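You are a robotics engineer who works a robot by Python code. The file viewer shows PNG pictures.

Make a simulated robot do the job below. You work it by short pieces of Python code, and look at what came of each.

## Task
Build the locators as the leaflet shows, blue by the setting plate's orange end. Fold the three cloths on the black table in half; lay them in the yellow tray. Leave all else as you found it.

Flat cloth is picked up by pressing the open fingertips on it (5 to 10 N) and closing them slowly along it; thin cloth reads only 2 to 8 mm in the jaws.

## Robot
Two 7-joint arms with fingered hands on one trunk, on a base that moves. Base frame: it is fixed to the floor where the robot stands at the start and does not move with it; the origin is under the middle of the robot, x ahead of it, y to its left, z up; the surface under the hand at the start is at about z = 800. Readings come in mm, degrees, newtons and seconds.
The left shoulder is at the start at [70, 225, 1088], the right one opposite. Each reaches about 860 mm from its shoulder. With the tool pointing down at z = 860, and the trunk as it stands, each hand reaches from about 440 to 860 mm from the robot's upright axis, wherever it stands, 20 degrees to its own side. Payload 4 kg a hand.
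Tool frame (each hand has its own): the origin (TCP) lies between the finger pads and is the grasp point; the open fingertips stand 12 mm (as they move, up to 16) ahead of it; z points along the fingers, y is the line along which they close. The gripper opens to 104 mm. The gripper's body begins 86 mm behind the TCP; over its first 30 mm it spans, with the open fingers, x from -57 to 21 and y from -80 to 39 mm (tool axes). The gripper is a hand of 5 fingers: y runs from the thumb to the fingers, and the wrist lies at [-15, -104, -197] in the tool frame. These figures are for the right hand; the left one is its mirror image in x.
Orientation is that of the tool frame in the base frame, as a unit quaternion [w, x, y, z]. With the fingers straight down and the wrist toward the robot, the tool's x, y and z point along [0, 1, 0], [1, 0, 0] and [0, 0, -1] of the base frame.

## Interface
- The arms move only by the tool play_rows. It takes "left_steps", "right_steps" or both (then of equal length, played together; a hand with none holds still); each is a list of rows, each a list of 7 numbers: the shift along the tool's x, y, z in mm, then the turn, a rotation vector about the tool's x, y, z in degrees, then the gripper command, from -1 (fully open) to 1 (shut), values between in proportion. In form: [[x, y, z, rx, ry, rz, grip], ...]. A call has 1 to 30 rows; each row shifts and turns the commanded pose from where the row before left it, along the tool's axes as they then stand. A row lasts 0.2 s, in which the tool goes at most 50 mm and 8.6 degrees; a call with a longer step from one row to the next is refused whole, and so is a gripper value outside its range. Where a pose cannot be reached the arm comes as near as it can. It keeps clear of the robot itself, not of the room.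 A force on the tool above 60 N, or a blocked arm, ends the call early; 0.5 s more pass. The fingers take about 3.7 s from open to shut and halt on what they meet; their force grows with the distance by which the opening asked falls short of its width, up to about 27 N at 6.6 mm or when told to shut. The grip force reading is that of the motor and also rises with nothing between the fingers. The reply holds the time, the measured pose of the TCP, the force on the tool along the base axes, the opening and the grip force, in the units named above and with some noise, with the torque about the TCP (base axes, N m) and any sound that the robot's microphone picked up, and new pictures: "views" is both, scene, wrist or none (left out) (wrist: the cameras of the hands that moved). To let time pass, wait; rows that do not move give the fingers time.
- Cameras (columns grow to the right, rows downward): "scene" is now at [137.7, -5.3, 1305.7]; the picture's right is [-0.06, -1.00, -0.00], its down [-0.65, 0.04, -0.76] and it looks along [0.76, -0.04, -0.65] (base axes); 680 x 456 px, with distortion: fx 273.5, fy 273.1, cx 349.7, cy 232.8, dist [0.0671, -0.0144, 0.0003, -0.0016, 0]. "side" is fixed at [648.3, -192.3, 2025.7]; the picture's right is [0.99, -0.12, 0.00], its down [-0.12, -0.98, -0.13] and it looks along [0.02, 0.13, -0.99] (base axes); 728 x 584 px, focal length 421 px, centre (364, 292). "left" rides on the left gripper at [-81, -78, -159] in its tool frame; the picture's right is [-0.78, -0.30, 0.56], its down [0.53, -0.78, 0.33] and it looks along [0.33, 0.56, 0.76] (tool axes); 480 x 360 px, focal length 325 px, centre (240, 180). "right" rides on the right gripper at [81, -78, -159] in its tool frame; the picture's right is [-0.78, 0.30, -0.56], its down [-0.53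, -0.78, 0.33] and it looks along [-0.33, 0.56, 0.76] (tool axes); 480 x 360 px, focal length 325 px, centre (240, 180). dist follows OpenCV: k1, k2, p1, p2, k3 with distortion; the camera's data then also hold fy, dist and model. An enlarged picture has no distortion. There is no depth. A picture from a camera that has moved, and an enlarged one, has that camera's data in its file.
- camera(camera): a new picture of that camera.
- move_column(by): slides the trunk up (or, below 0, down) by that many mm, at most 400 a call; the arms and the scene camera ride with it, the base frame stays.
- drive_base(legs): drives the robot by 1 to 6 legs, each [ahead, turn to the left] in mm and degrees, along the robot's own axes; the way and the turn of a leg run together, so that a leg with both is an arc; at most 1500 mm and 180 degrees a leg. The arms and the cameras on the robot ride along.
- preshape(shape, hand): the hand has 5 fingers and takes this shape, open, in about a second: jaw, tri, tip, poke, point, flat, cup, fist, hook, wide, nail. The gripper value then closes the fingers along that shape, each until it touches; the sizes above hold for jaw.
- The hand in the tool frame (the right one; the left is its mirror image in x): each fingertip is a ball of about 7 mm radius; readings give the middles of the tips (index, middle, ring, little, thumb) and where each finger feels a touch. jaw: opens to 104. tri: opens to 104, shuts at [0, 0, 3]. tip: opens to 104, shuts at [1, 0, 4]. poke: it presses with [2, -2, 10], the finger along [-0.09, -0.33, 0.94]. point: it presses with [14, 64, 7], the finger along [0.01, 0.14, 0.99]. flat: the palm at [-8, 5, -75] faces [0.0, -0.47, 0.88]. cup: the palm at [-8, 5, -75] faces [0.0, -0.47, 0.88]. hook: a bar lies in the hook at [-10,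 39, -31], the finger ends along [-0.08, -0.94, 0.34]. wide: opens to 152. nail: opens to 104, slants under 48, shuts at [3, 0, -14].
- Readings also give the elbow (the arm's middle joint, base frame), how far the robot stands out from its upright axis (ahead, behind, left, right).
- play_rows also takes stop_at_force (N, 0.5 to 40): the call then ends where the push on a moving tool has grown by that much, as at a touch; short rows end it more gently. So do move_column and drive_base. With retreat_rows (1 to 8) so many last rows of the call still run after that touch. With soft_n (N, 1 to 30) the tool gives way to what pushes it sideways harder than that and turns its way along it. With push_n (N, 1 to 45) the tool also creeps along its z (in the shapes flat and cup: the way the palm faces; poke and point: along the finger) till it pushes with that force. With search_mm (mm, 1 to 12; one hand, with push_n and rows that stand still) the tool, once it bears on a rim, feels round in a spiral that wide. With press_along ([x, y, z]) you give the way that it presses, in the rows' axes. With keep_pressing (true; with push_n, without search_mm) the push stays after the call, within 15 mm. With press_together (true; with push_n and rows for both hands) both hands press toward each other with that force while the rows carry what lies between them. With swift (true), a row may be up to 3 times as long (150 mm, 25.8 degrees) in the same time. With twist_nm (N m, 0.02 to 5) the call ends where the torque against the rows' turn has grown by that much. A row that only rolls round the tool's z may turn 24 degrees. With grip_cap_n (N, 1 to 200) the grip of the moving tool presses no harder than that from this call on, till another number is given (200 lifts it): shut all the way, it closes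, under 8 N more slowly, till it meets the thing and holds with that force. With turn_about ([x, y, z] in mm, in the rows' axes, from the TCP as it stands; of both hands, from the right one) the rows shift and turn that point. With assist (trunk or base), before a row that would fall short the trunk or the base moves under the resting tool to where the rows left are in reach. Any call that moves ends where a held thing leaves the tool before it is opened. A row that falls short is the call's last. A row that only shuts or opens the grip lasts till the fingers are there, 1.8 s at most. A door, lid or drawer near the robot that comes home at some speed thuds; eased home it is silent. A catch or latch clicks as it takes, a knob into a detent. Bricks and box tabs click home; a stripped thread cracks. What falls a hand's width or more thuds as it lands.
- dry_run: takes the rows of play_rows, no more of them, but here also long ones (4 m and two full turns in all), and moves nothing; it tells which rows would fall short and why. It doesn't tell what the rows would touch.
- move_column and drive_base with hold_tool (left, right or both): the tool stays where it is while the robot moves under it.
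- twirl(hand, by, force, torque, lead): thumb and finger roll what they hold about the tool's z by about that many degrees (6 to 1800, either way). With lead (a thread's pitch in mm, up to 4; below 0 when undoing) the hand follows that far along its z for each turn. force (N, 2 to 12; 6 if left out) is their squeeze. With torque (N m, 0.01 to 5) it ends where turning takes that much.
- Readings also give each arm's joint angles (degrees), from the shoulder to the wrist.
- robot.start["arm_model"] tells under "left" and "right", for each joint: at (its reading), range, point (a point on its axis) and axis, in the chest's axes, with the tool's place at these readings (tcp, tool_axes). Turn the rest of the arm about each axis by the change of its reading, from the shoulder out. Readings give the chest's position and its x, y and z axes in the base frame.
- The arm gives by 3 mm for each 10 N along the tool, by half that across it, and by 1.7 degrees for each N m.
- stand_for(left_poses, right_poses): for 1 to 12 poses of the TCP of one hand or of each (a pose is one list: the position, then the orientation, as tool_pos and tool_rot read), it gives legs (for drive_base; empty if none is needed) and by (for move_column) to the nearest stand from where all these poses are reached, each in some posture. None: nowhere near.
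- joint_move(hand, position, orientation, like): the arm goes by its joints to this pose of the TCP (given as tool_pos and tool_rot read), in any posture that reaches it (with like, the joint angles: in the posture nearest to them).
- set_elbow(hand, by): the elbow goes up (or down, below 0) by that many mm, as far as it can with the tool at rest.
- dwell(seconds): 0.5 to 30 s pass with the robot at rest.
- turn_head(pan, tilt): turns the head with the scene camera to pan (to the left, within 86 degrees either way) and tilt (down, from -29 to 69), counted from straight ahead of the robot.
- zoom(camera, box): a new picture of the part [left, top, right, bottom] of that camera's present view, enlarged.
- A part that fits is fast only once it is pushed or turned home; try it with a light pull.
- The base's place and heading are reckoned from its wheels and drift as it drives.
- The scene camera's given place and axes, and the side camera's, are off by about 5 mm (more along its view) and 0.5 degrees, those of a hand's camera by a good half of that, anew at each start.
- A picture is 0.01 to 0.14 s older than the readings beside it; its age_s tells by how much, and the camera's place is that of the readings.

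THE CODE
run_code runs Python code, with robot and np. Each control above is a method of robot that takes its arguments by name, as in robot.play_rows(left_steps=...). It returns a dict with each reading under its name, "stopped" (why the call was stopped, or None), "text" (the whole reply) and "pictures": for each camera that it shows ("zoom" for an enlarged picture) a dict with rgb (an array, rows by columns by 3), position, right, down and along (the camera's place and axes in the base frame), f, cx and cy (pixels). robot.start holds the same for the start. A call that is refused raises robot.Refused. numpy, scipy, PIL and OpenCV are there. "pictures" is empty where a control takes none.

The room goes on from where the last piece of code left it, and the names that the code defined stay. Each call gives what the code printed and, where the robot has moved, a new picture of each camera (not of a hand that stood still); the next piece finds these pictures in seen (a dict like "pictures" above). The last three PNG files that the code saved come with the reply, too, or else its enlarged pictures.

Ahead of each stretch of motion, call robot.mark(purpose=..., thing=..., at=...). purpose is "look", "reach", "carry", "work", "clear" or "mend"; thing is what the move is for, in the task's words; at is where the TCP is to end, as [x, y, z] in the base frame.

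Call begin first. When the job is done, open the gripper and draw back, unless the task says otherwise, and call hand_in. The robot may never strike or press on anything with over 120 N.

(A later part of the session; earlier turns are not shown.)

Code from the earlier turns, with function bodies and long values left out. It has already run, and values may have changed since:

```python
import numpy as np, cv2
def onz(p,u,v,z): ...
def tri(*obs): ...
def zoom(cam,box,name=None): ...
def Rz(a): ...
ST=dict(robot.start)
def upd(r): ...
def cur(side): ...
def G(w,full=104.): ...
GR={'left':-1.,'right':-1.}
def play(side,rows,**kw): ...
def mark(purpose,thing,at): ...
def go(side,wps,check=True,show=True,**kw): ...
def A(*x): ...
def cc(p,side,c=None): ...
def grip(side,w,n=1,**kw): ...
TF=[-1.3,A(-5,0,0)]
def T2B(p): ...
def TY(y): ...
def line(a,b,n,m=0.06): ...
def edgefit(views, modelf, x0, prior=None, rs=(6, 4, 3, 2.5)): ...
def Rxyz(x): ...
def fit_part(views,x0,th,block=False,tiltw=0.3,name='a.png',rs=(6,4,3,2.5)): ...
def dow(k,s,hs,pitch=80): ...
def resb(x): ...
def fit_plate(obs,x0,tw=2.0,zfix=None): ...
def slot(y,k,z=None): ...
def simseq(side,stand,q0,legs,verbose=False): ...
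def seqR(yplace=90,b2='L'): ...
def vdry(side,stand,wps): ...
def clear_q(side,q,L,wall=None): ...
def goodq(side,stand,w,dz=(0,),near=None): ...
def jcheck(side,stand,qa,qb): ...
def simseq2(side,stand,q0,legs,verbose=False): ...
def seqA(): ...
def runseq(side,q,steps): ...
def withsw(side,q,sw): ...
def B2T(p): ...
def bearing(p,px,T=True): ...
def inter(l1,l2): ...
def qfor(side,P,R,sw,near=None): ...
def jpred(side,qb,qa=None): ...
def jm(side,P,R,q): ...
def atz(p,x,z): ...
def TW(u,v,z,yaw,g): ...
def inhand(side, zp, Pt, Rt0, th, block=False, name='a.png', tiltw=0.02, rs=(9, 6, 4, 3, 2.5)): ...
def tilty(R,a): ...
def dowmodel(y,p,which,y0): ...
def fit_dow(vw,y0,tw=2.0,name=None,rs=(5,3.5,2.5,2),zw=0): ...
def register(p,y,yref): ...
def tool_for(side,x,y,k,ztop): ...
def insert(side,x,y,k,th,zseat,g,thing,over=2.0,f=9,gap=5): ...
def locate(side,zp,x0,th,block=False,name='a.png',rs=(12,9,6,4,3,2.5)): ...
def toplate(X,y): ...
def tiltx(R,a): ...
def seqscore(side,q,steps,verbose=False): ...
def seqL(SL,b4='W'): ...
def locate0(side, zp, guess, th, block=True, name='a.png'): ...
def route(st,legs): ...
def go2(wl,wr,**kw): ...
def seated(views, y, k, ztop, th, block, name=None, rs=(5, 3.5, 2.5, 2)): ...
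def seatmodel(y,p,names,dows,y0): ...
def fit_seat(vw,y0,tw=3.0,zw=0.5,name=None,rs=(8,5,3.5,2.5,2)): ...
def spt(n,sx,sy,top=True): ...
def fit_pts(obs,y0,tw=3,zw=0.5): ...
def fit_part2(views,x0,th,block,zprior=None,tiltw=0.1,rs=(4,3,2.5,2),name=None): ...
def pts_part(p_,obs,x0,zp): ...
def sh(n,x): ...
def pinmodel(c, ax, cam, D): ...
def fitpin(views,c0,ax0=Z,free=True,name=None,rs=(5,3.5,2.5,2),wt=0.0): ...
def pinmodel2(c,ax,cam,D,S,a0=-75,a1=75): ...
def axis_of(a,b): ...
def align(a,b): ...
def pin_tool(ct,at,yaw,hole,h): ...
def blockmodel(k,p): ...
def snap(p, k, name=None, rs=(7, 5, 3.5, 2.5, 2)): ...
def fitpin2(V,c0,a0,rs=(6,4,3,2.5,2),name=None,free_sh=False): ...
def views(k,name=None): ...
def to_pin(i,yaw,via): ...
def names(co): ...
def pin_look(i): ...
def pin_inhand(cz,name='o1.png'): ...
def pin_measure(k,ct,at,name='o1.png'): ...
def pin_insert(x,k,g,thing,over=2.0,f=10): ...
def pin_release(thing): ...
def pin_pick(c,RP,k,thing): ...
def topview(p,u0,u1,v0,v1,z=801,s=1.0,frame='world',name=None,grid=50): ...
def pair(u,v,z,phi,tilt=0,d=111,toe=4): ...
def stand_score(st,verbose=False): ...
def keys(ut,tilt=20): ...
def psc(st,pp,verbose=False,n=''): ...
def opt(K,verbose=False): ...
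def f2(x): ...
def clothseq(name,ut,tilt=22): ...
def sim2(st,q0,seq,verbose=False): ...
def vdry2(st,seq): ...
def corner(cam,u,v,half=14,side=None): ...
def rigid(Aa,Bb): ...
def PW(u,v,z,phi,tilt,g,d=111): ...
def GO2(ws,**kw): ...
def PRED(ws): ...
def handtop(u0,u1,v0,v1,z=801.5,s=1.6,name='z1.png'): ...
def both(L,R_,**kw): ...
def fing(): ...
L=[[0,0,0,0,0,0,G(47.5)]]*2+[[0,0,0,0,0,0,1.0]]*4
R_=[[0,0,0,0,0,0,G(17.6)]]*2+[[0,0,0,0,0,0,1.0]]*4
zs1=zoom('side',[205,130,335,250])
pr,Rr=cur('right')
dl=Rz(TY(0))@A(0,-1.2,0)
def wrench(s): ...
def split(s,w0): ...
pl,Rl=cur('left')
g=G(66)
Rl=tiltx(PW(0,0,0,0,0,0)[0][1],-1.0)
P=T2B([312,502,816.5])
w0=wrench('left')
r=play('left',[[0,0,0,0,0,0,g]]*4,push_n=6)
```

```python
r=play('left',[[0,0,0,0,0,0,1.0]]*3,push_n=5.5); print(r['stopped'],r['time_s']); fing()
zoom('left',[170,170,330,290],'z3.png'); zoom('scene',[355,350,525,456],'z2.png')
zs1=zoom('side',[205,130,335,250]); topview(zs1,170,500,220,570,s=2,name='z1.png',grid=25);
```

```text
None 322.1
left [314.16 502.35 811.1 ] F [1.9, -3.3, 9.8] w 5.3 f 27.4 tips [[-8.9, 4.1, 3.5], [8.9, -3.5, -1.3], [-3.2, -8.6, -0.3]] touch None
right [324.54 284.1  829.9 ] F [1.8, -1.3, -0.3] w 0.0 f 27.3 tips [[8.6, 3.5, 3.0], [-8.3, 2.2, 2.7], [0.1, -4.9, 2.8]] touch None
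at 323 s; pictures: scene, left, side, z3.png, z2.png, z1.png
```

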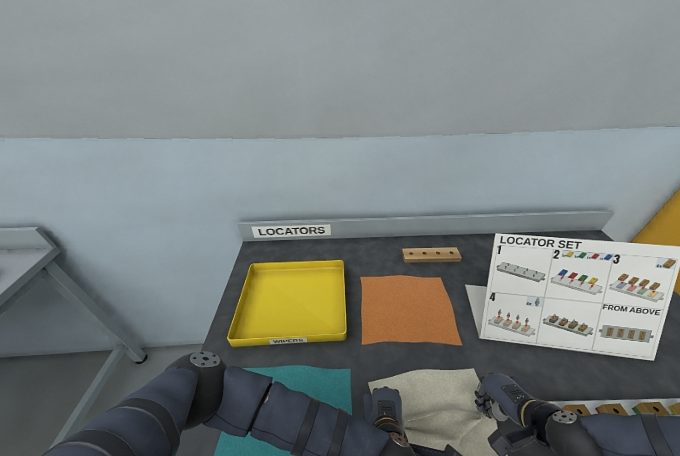

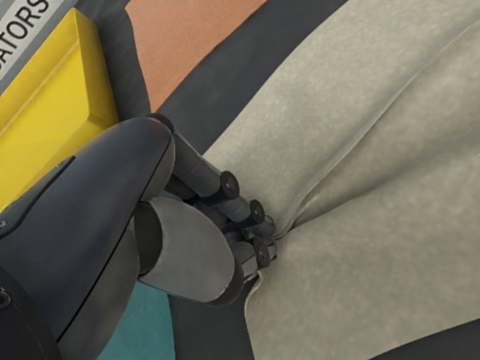

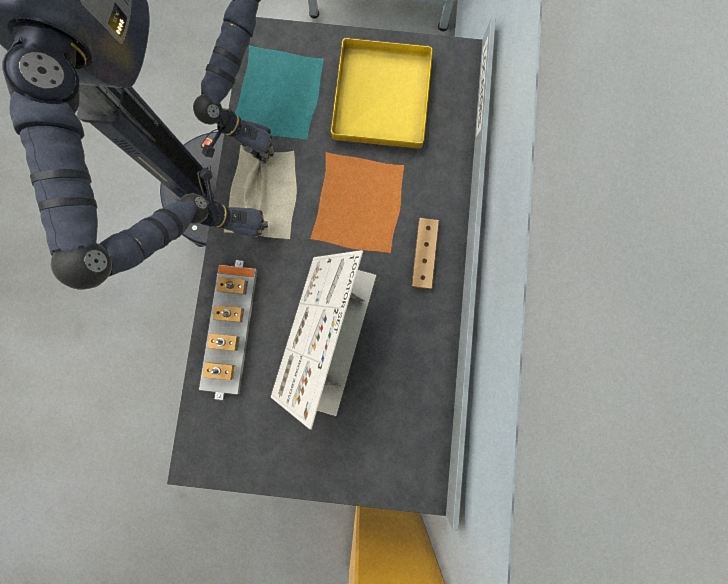

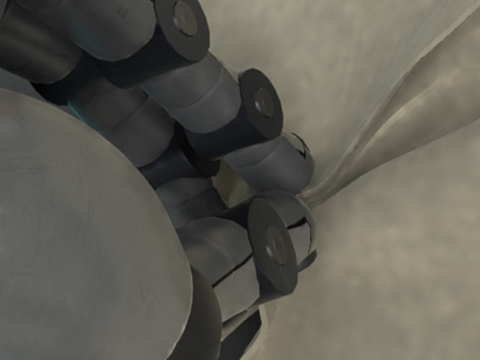

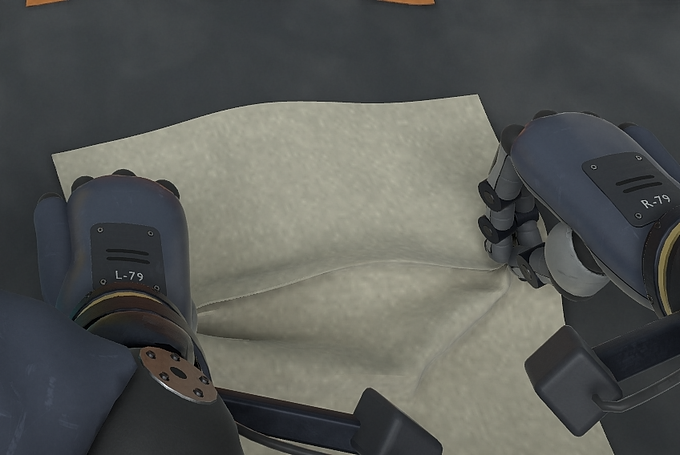

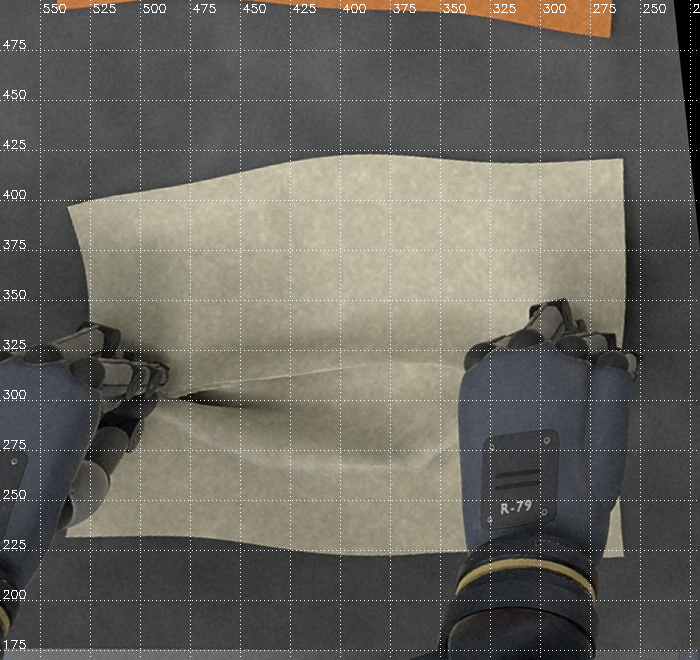

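```python
mark('work','white cloth',PW(365,410,945,0,5,1,108)[0][0])
r=GO2([(322,393,850,0,0,1.0,108.5),(335,397,900,0,2,1.0,108.5),(372,412,948,0,6,1.0,108.5)],vmax=16); fing()
zoom('scene',[335,310,545,456],'z2.png'); zoom('side',[205,110,345,250],'z3.png');
```

```text
11 rows
stopped: stopped in row 4 (left hand): the held thing left the tool; the commanded pose is now the measured one t 323.8
left [441.9 400.  847. ] yaw -20.7 z [ 0.    0.01 -1.  ] F [0.5, -1.6, -0.8] w 0.0 f 27.1 q [54.1, 1.8, -111.4, 100.8, 13.8, -88.6, 106.6] el [502.0, 710.0, 1119.0]
right [393.9 188.1 865.4] yaw -6.6 z [ 0.01 -0.   -1.  ] F [0.6, -0.9, 0.2] w 0.0 f 27.2 q [59.3, 79.2, -117.7, 125.2, -8.4, -41.8, 95.8] el [134.0, 13.0, 1270.0]
left [320.14 501.44 847.  ] F [0.5, -1.6, -0.8] w 0.0 f 27.1 tips [[-9.0, -1.1, 2.3], [10.6, -14.8, -3.7], [0.2, 2.9, -2.3]] touch None
right [323.69 284.2  865.4 ] F [0.6, -0.9, 0.2] w 0.0 f 27.2 tips [[8.6, 3.5, 3.0], [-8.3, 2.2, 2.7], [0.1, -4.9, 2.8]] touch None
at 324 s; pictures: scene, right, left, side, z2.png, z3.png
```

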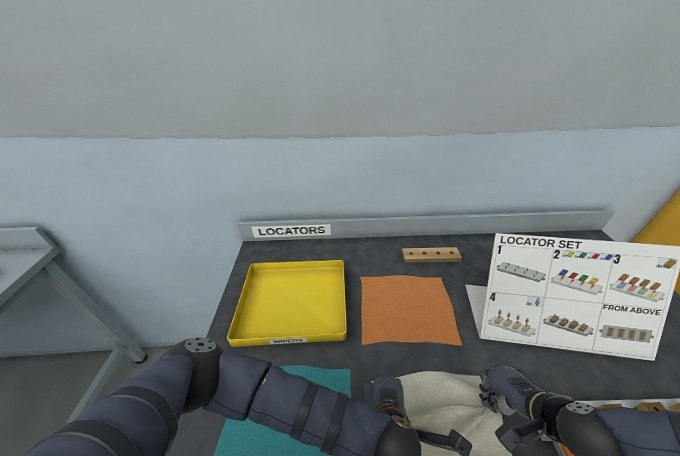

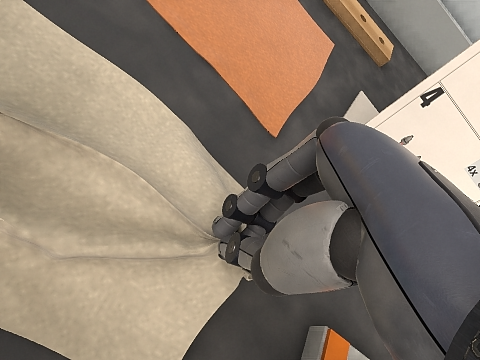

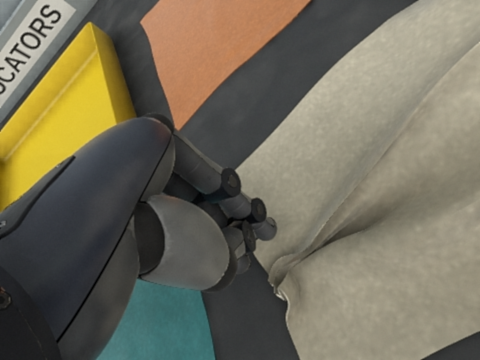

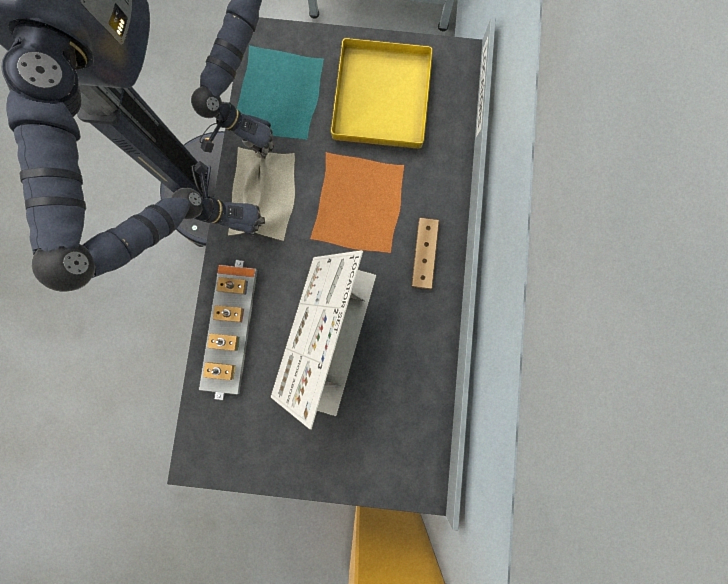

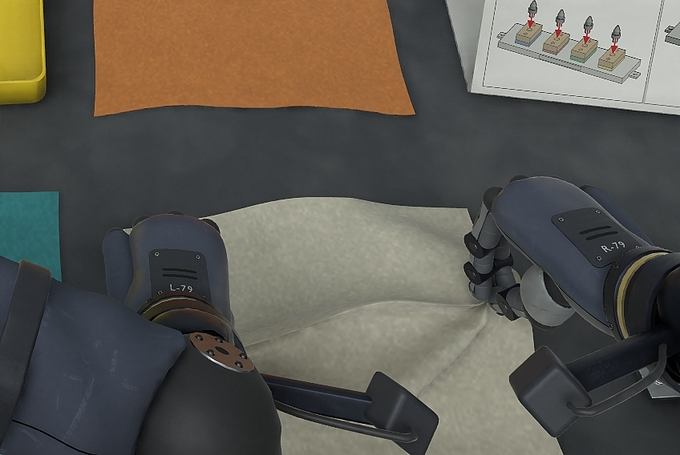

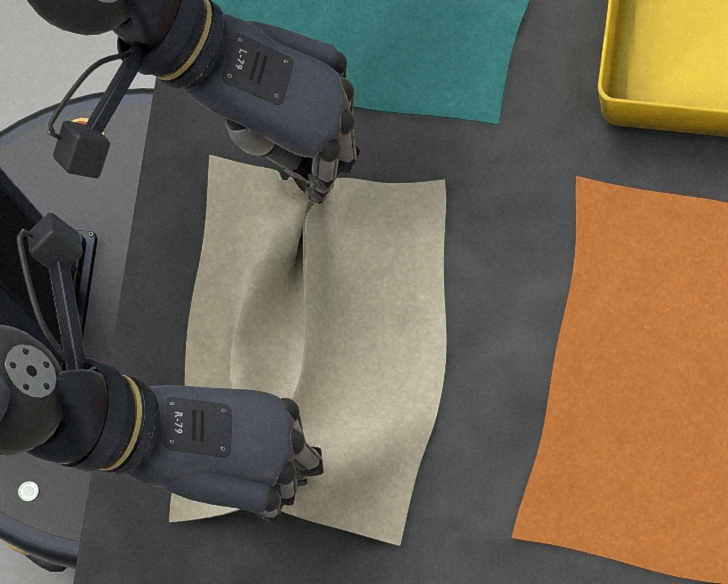

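```python
mark('mend','white cloth',T2B([310,498,812]))
r=upd(robot.preshape(shape='tip',hand='left')); GR['left']=-1; fing()
pl_=zoom('left',[200,190,400,340],'z3.png')
zs1=zoom('side',[205,130,335,250]); topview(zs1,190,450,380,570,s=3,name='z1.png',grid=25)
topview(cc(robot.camera(camera='left')['pictures']['left'],'left'),190,450,380,570,s=3,frame='rep',name='z2.png',grid=25);
```

```text
left [320.21 501.15 847.  ] F [0.1, -1.5, -0.8] w 95.3 f 0.1 tips [[-3.0, 56.2, 4.4], [9.5, -4.3, -47.2], [0.0, -56.9, 2.3]] touch None
right [323.86 283.94 865.4 ] F [0.4, -0.9, 0.2] w 0.0 f 27.4 tips [[8.6, 3.5, 3.0], [-8.3, 2.2, 2.7], [0.1, -4.9, 2.8]] touch None
at 325 s; pictures: scene, left, side, z3.png, z1.png, z2.png
```

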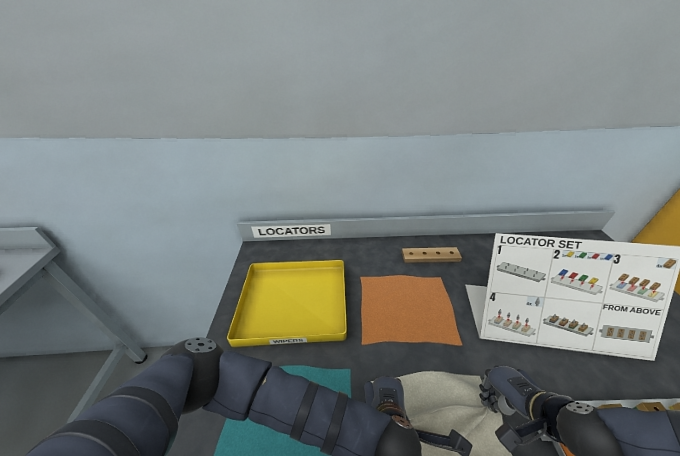

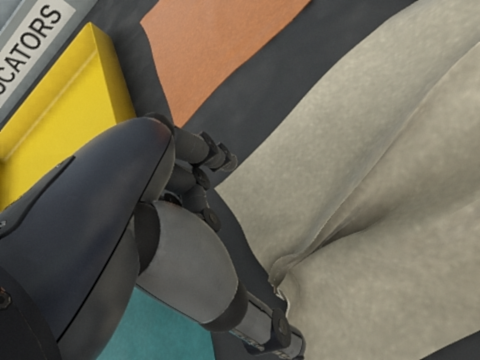

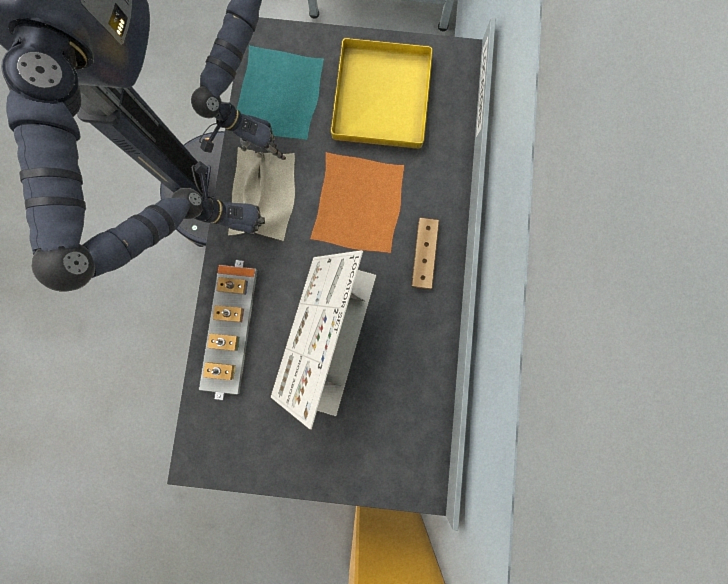

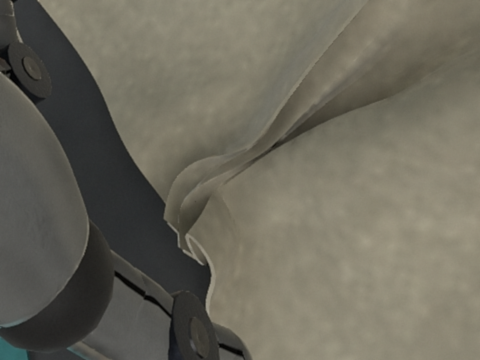

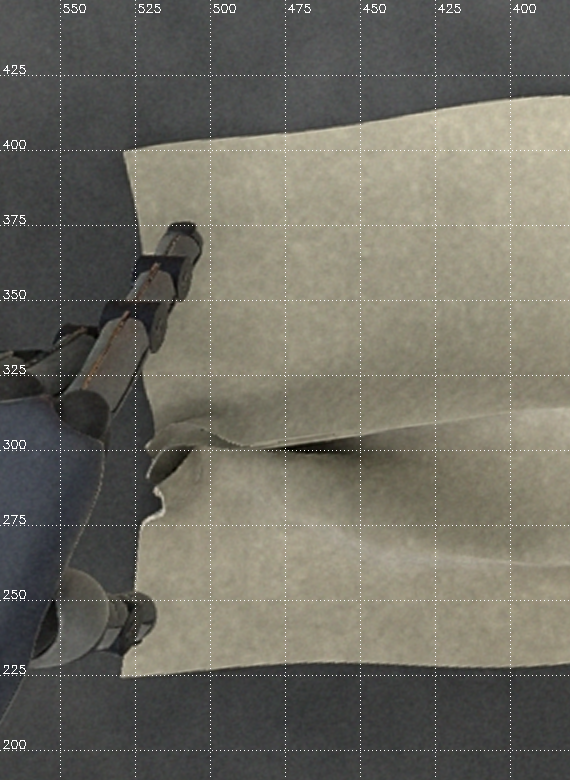

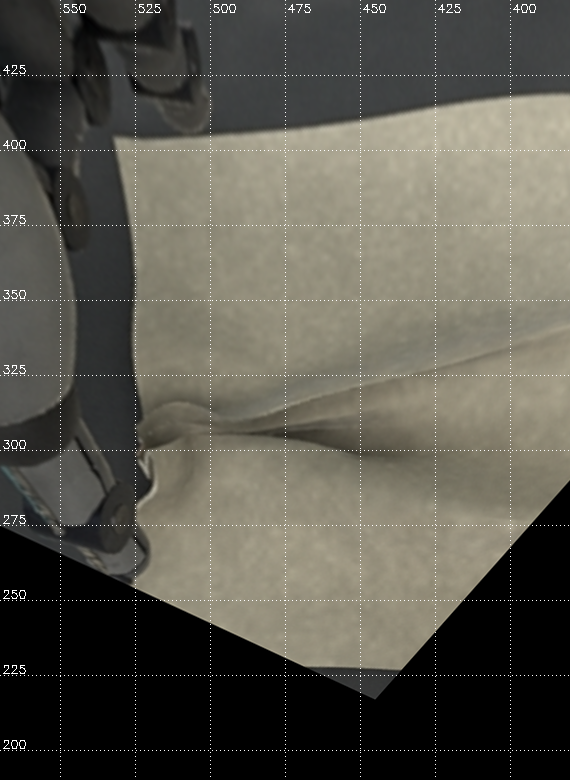

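```python
Rl=tiltx(PW(0,0,0,0,0,0)[0][1],-1.0); g=G(32)
P=T2B([304,496,817])
r=go('left',[(P+A(0,0,16),Rl,g)],n=4); r=grip('left',32,1); fing()
r=go('left',[(P,Rl,g)],n=3); w0=wrench('left')
r=play('left',[[0,0,0,0,0,0,g]]*3,push_n=4.5); fing(); split('left',w0)
r=play('left',[[0,0,0,0,0,0,-1]]*2,push_n=4.5); print(r['stopped']); fing()
zs1=zoom('side',[205,130,335,250]); topview(zs1,170,470,220,570,s=2,name='z1.png',grid=25);
```

```text
4 rows
stopped: None t 326.6
left [425.2 398.9 832.9] yaw -20.7 z [ 0.01 -0.01 -1.  ] F [0.6, -2.4, -1.7] w 44.4 f 2.2 q [51.4, 0.6, -113.2, 99.5, 10.5, -89.0, 108.6] el [490.0, 706.0, 1106.0]
left [304.27 496.44 833.1 ] F [0.4, -2.4, -2.0] w 29.7 f 0.2 tips [[-0.2, 22.6, 3.7], [8.7, -3.4, -46.3], [-0.2, -24.0, 2.9]] touch None
right [323.81 284.13 865.3 ] F [0.4, -0.9, 0.2] w 0.0 f 27.3 tips [[8.6, 3.5, 3.0], [-8.3, 2.2, 2.7], [0.1, -4.9, 2.8]] touch None
3 rows
stopped: None t 328.3
left [424.5 397.9 816.8] yaw -20.7 z [ 0.02 -0.01 -1.  ] F [1.7, -4.5, -1.0] w 30.6 f 0.1 q [49.8, 0.1, -114.2, 96.6, 8.7, -87.3, 109.0] el [484.0, 705.0, 1099.0]
left [304.27 495.62 812.9 ] F [1.7, -4.5, 3.6] w 31.0 f 0.0 tips [[-0.2, 22.6, 3.7], [8.7, -3.4, -46.3], [-0.2, -24.0, 2.9]] touch [None, None, None, None, [-3.0, -27.1, 12.0]]
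right [323.6  284.18 865.5 ] F [0.5, -0.9, 0.1] w 0.0 f 27.5 tips [[8.6, 3.5, 3.0], [-8.3, 2.2, 2.7], [0.1, -4.9, 2.8]] touch None
left dF [0.  0.  4.6] load at tool x,y [ 15. -15.]
None
left [302.81 495.26 809.2 ] F [-0.4, -3.8, 4.6] w 101.4 f 0.0 tips [[-1.1, 58.0, 2.0], [8.7, -3.4, -46.3], [-0.3, -62.6, -0.1]] touch [None, None, None, None, [-3.0, -27.1, 12.0]]
right [323.55 283.96 865.4 ] F [0.5, -0.9, 0.2] w 0.0 f 27.3 tips [[8.6, 3.5, 3.0], [-8.3, 2.2, 2.7], [0.1, -4.9, 2.8]] touch None
at 331 s; pictures: scene, left, side, z1.png
```

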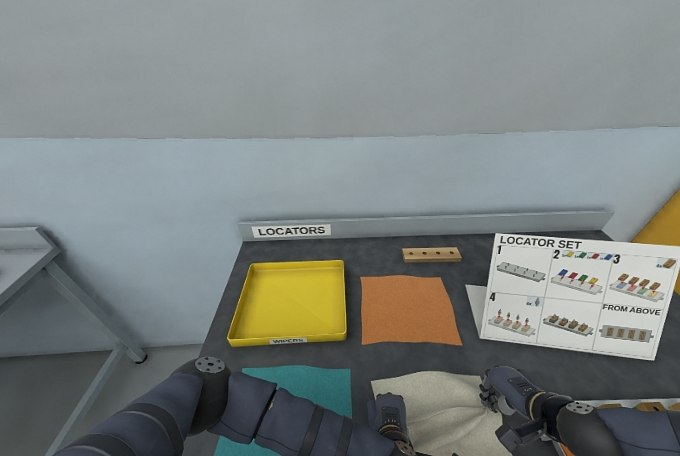

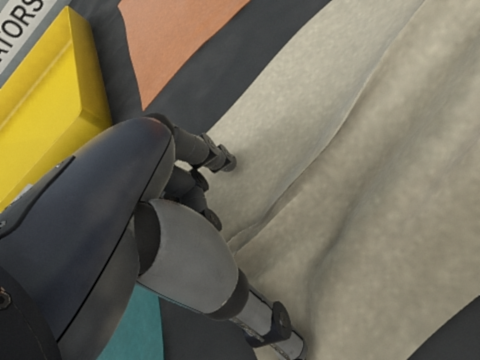

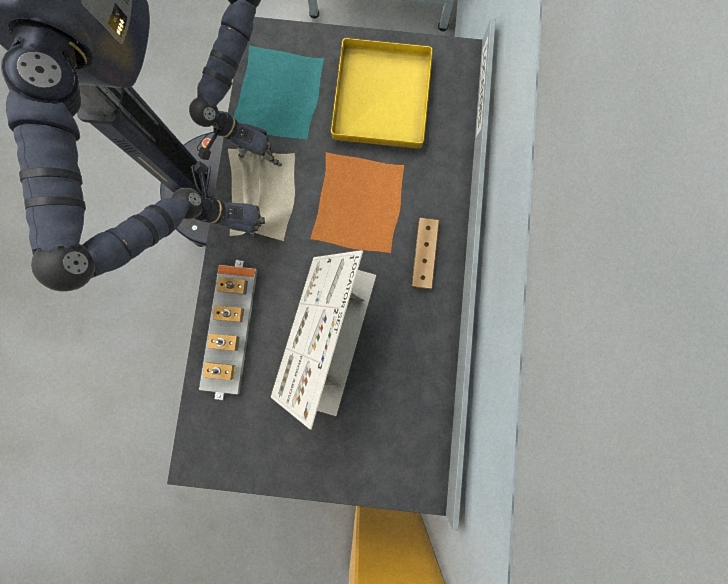

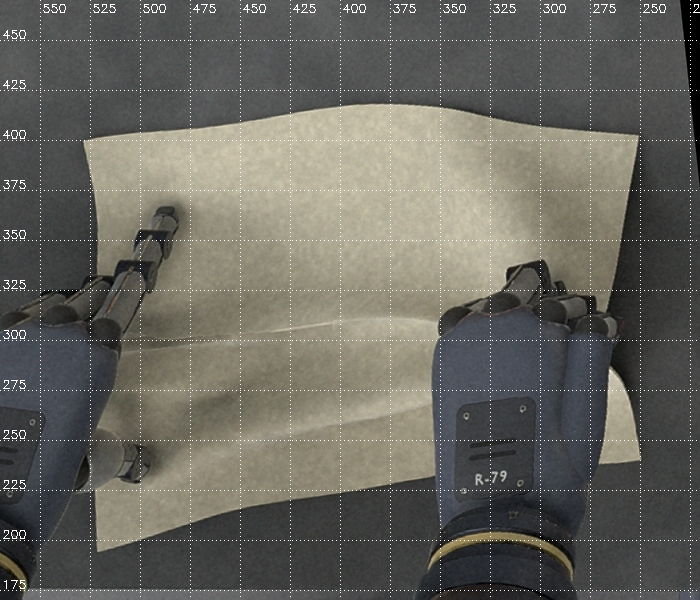

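```python
za=cc(zoom('left',[200,130,380,300],'z1.png'),'left'); zb=zoom('side',[235,140,295,190],'z2.png'); zc=cc(zoom('right',[0,60,240,300],'z3.png'),'right')
```

```text
at 331 s; pictures: z1.png, z2.png, z3.png
```

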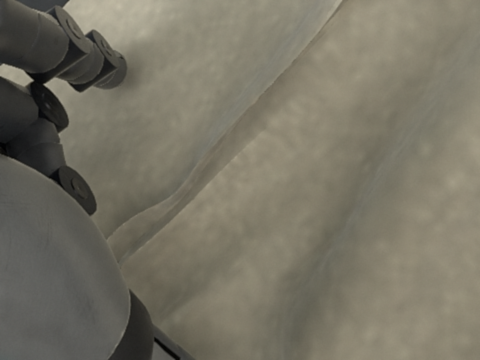

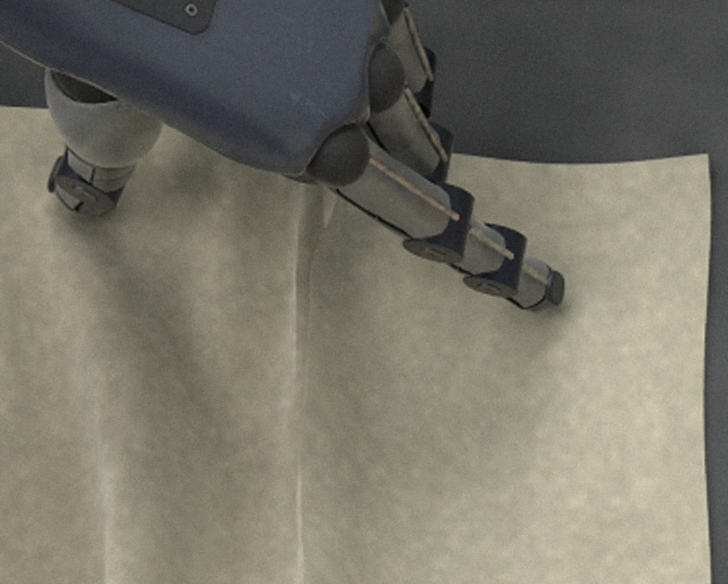

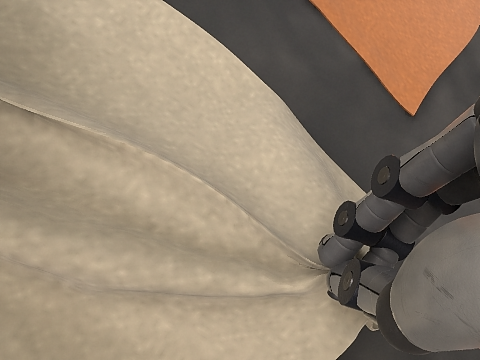

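```python
Rl=tiltx(PW(0,0,0,0,0,0)[0][1],0.3); g=G(30)
P=T2B([302,494,817]); p,R=cur('left')
r=go('left',[(P+A(0,0,10),Rl,-1)],n=2); r=grip('left',30,2); fing()
r=go('left',[(P,Rl,g)],n=2); w0=wrench('left'); ST.pop('left_touch',None)
r=play('left',[[0,0,0,0,0,0,g]]*3,push_n=5.5); fing(); split('left',w0); ST.pop('left_touch',None)
r=play('left',[[0,0,0,0,0,0,1.0]]*3,push_n=5.5,grip_cap_n=14); print(r['stopped']); fing()
zoom('left',[190,170,330,290],'z3.png')
zs1=zoom('side',[205,130,335,250]); topview(zs1,170,470,220,570,s=2,name='z1.png',grid=25);
```

```text
2 rows
stopped: None t 331.8
left [423.2 397.8 826. ] yaw -20.7 z [-0.    0.01 -1.  ] F [0.4, -3.0, -1.7] w 102.3 f 0.1 q [50.2, 0.4, -112.4, 98.0, 10.8, -88.3, 107.2] el [486.0, 706.0, 1101.0]
left [302.76 494.63 825.8 ] F [0.4, -3.0, -1.6] w 30.1 f 0.0 tips [[0.0, 20.5, 3.4], [8.1, -3.3, -47.5], [0.4, -22.8, 3.3]] touch [None, None, None, None, [-3.0, -27.1, 12.0]]
right [323.84 284.03 865.2 ] F [0.5, -1.1, 0.3] w 0.0 f 27.1 tips [[8.6, 3.5, 3.0], [-8.3, 2.2, 2.7], [0.1, -4.9, 2.8]] touch None
2 rows
stopped: None t 334.6
left [422.8 396.9 816.7] yaw -20.7 z [-0.01 -0.   -1.  ] F [1.8, -2.1, -1.9] w 31.9 f 0.0 q [49.3, 0.4, -112.8, 96.5, 9.8, -86.8, 107.6] el [482.0, 707.0, 1097.0]
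left [302.82 493.1  812.2 ] F [1.9, 0.0, 7.1] w 30.6 f 8.0 tips [[-0.1, 21.5, 3.9], [7.9, -3.7, -48.0], [0.4, -22.8, 3.3]] touch [[-3.3, 23.6, 12.6], None, None, None, None]
right [323.33 284.42 865.5 ] F [0.4, -1.0, 0.4] w 0.0 f 27.2 tips [[8.6, 3.5, 3.0], [-8.3, 2.2, 2.7], [0.1, -4.9, 2.8]] touch None
left dF [0.1 2.1 9. ] load at tool x,y [ 0. 32.]
None
left [303.52 492.76 810.6 ] F [2.1, -2.0, 7.7] w 13.9 f 13.8 tips [[-0.8, 8.4, 1.5], [7.5, -2.1, -58.3], [-1.7, -6.9, -0.2]] touch [[-3.9, 8.3, 9.8], None, None, None, None]
right [323.26 284.3  865.6 ] F [0.5, -0.8, 0.7] w 0.0 f 26.5 tips [[8.6, 3.5, 3.0], [-8.3, 2.2, 2.7], [0.1, -4.9, 2.8]] touch None
at 337 s; pictures: scene, left, side, z3.png, z1.png
```

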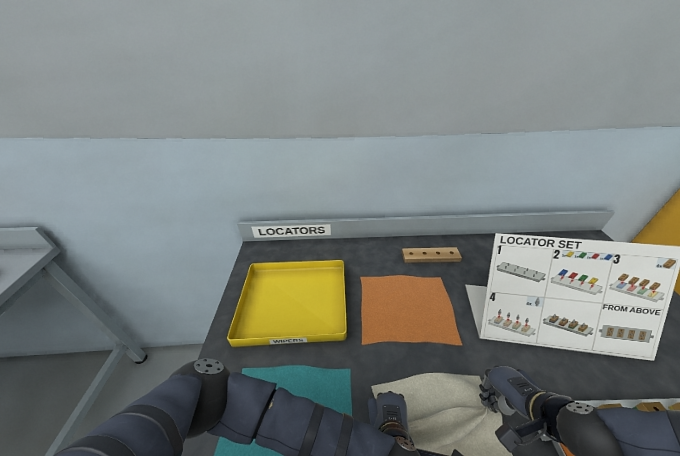

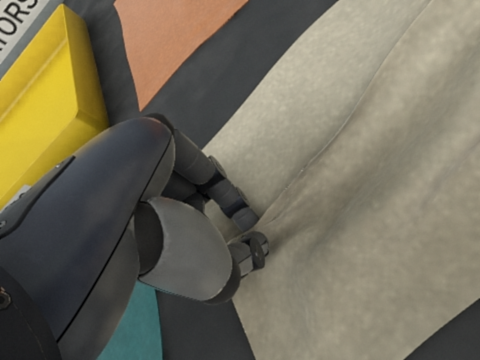

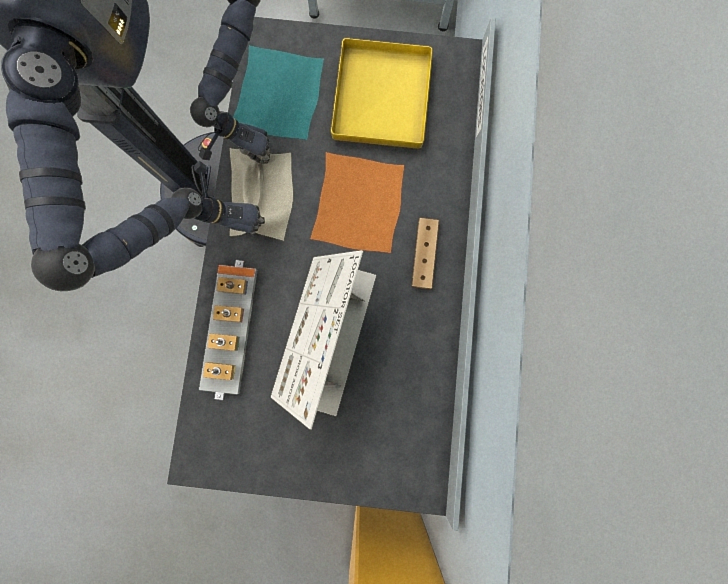

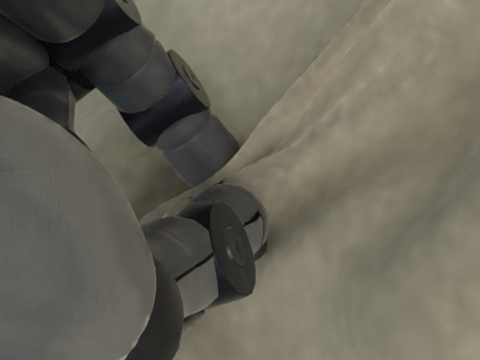

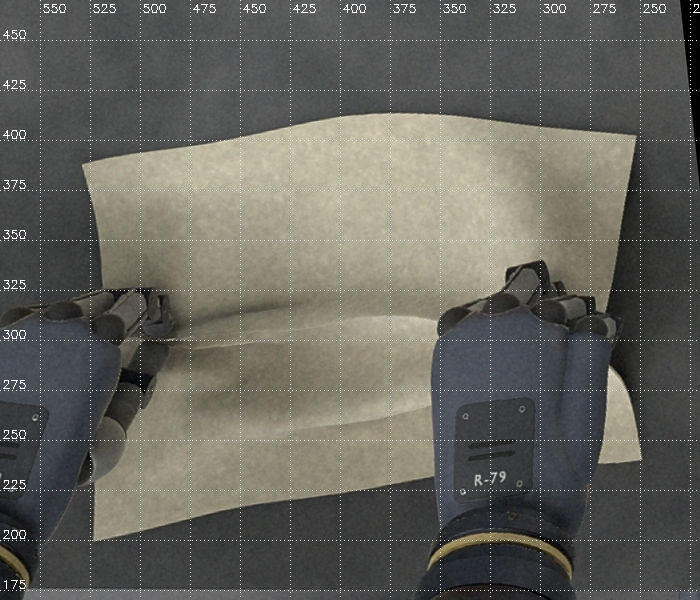

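```python
p,R=cur('left'); ST.pop('left_touch',None)
P=T2B([320,494,865])
r=go('left',[(p+A(0,0,14),R,1.0),(P,R,1.0)],vmax=9); fing()
zoom('left',[190,170,330,290],'z3.png'); zoom('side',[205,130,335,250],'z1.png');
```

```text
8 rows
stopped: None t 339.4
left [439.6 393.9 860.6] yaw -20.6 z [ 0.   -0.01 -1.  ] F [1.8, -1.4, -1.7] w 8.6 f 14.4 q [53.3, 1.9, -108.7, 102.2, 13.3, -90.2, 104.9] el [499.0, 711.0, 1115.0]
left [319.35 494.97 860.6 ] F [1.8, -1.4, -1.7] w 8.6 f 14.4 tips [[-2.6, 6.8, 3.0], [7.5, -2.1, -58.3], [-2.5, -6.8, 0.7]] touch None
right [323.67 284.3  865.5 ] F [0.6, -1.0, 0.8] w 0.0 f 26.9 tips [[8.6, 3.5, 3.0], [-8.3, 2.2, 2.7], [0.1, -4.9, 2.8]] touch None
at 340 s; pictures: scene, left, side, z3.png, z1.png
```

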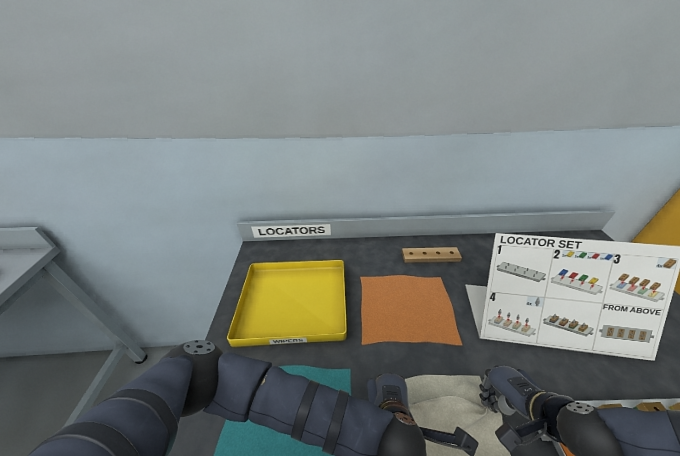

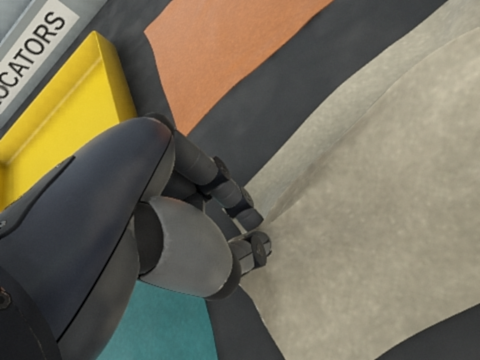

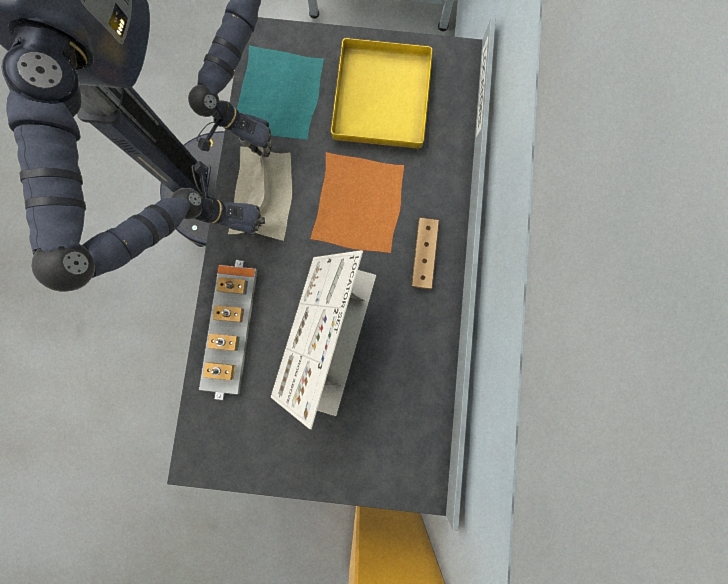

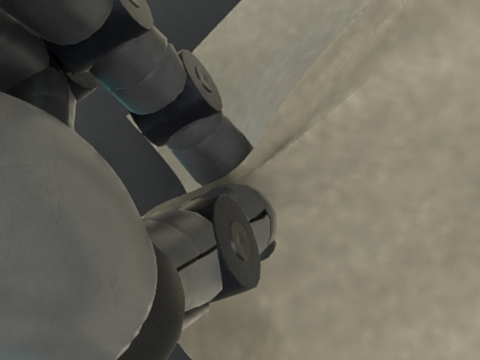

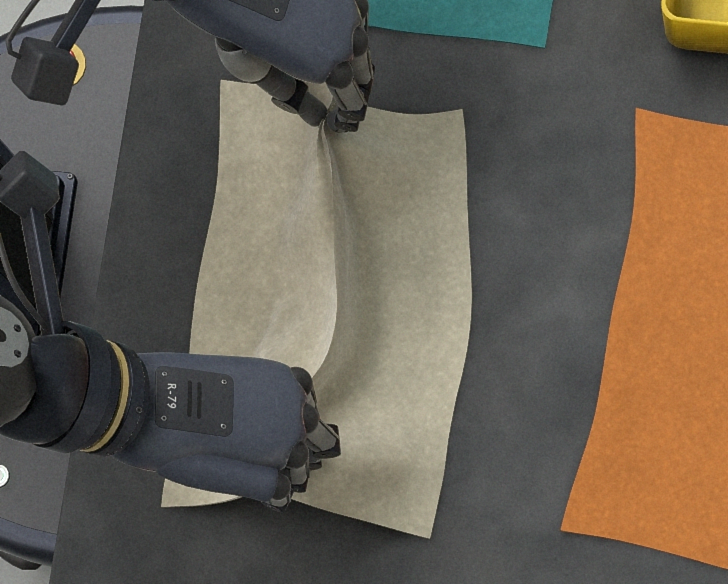

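```python
D_=110.5
mark('work','white cloth',PW(372,412,948,0,6,1,D_)[0][0])
r=GO2([(332,394,900,0,2,1.0,109),(372,412,950,0,6,1.0,D_)],vmax=16); fing()
zoom('scene',[325,300,545,456],'z2.png'); zoom('side',[205,110,345,250],'z3.png');
```

```text
8 rows
stopped: None t 341.7
left [497.  407.4 950.6] yaw -20.8 z [ 0.1  -0.02 -0.99] F [-0.6, -3.4, -1.3] w 8.6 f 14.6 q [63.3, 7.2, -102.7, 112.6, 17.7, -95.8, 100.5] el [537.0, 733.0, 1166.0]
right [444.7 193.6 950.2] yaw -6.7 z [ 0.1  -0.03 -0.99] F [0.9, -1.2, -0.3] w 0.0 f 27.0 q [67.7, 82.9, -110.6, 133.4, 6.0, -46.3, 83.4] el [122.0, 11.0, 1289.0]
left [371.92 521.68 950.6 ] F [-0.6, -3.4, -1.3] w 8.6 f 14.6 tips [[-2.7, 7.7, 2.9], [7.5, -2.1, -58.3], [-2.5, -6.8, 0.7]] touch None
right [371.74 301.58 950.2 ] F [0.9, -1.2, -0.3] w 0.0 f 27.0 tips [[8.6, 3.5, 3.0], [-8.3, 2.2, 2.7], [0.1, -4.9, 2.8]] touch None
at 342 s; pictures: scene, right, left, side, z2.png, z3.png
```

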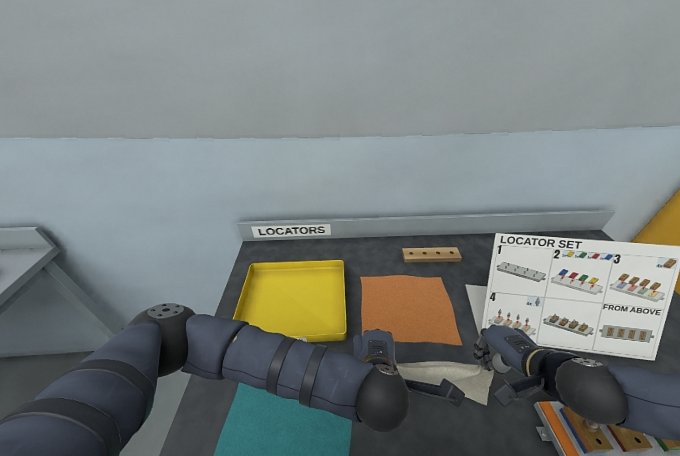

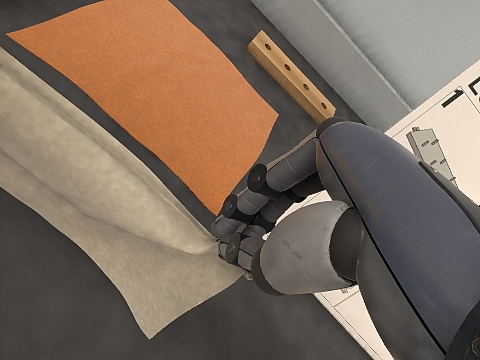

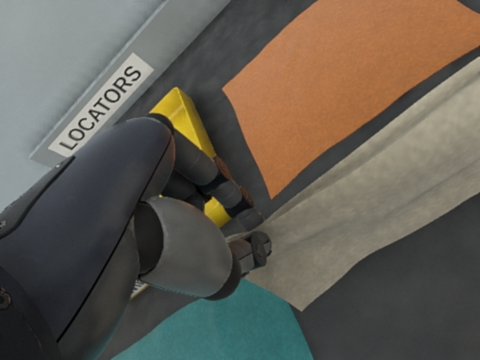

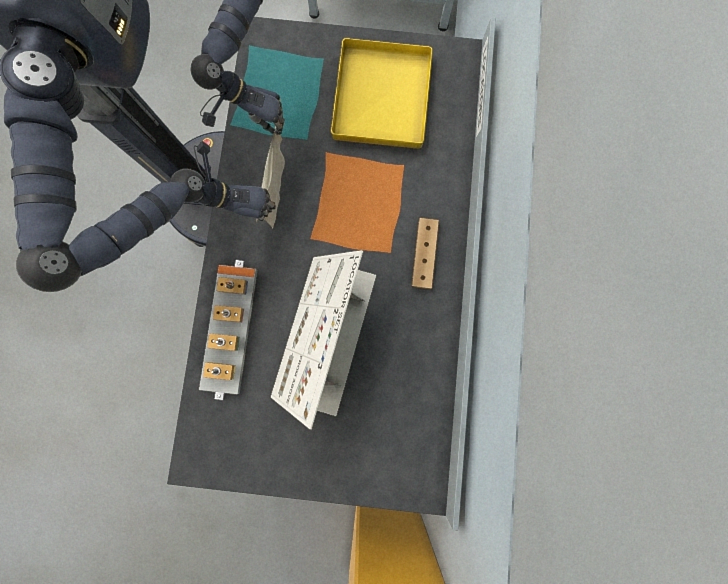

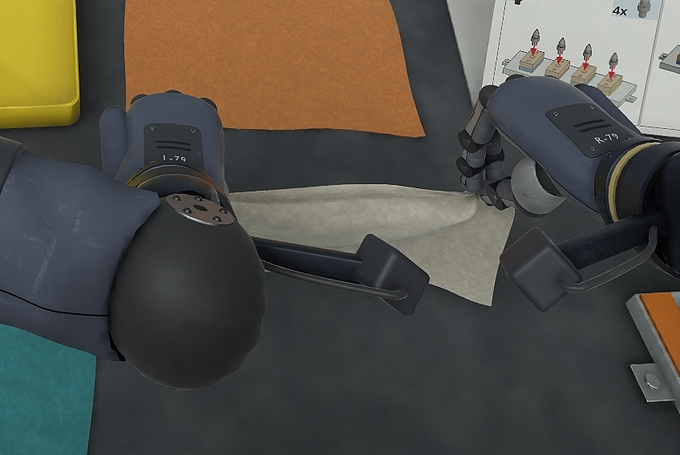

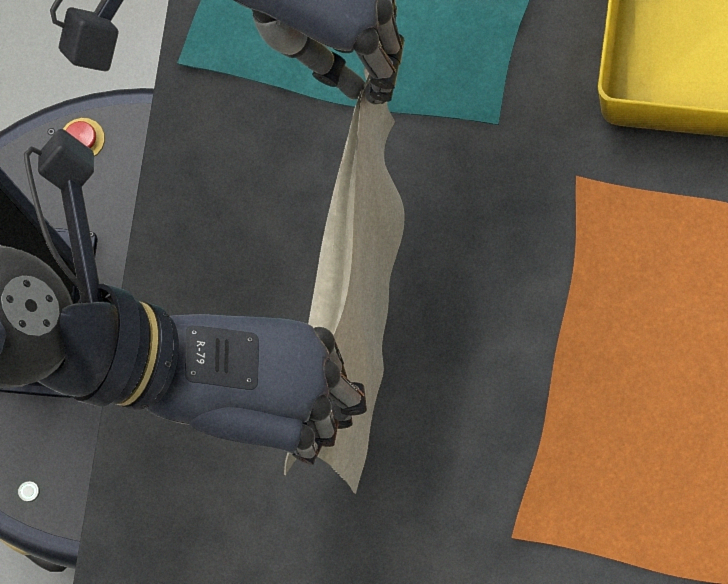

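```python
def torep(p):
    q=dict(p); M=Rz(TF[0]); q['position']=M@np.array(p['position'])+TF[1]
    for k in ('right','down','along'): q[k]=M@np.array(p[k])
    return q
pr_=cc(seen['right'],'right'); pl_=cc(seen['left'],'left'); zsn=zoom('scene',[325,300,545,456]); zsd=torep(zoom('side',[205,110,345,250]))
X,e=tri((pr_,149,340),(zsn,492,305)); print('near right',B2T(X),e)
for z in (825,835,845,855,865): print(z,'near left',B2T(onz(pl_,302,311,z)),'near right',B2T(onz(pr_,149,340,z)),'far right',B2T(onz(zsd,357,493,z)),'far mid',B2T(onz(zsd,404,215,z)))
for z in (815,825,835,845): print(z,'mid bottom left cam',B2T(onz(pl_,400,240,z)),'right cam',B2T(onz(pr_,40,213,z)))
```

```text
near right [320.52 288.14 859.34] [2.144890462259974, 2.1448904622600033]
825 near left [361.06 562.1  825.  ] near right [330.38 277.48 825.  ] far right [373.33 279.91 825.  ] far mid [379.46 487.81 825.  ]
835 near left [357.61 558.22 835.  ] near right [328.03 280.93 835.  ] far right [375.84 277.24 835.  ] far mid [381.92 483.41 835.  ]
845 near left [354.16 554.35 845.  ] near right [325.67 284.39 845.  ] far right [378.35 274.57 845.  ] far mid [384.38 479.01 845.  ]
855 near left [350.72 550.47 855.  ] near right [323.32 287.84 855.  ] far right [380.87 271.91 855.  ] far mid [386.84 474.61 855.  ]
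865 near left [347.27 546.6  865.  ] near right [320.97 291.3  865.  ] far right [383.38 269.24 865.  ] far mid [389.3  470.21 865.  ]
815 mid bottom left cam [368.49 459.73 815.  ] right cam [368.93 403.79 815.  ]
825 mid bottom left cam [364.9  459.55 825.  ] right cam [365.3  402.67 825.  ]
835 mid bottom left cam [361.31 459.37 835.  ] right cam [361.67 401.54 835.  ]
845 mid bottom left cam [357.73 459.19 845.  ] right cam [358.04 400.42 845.  ]
at 342 s; pictures: 617_zoom.png, 618_zoom.png
```

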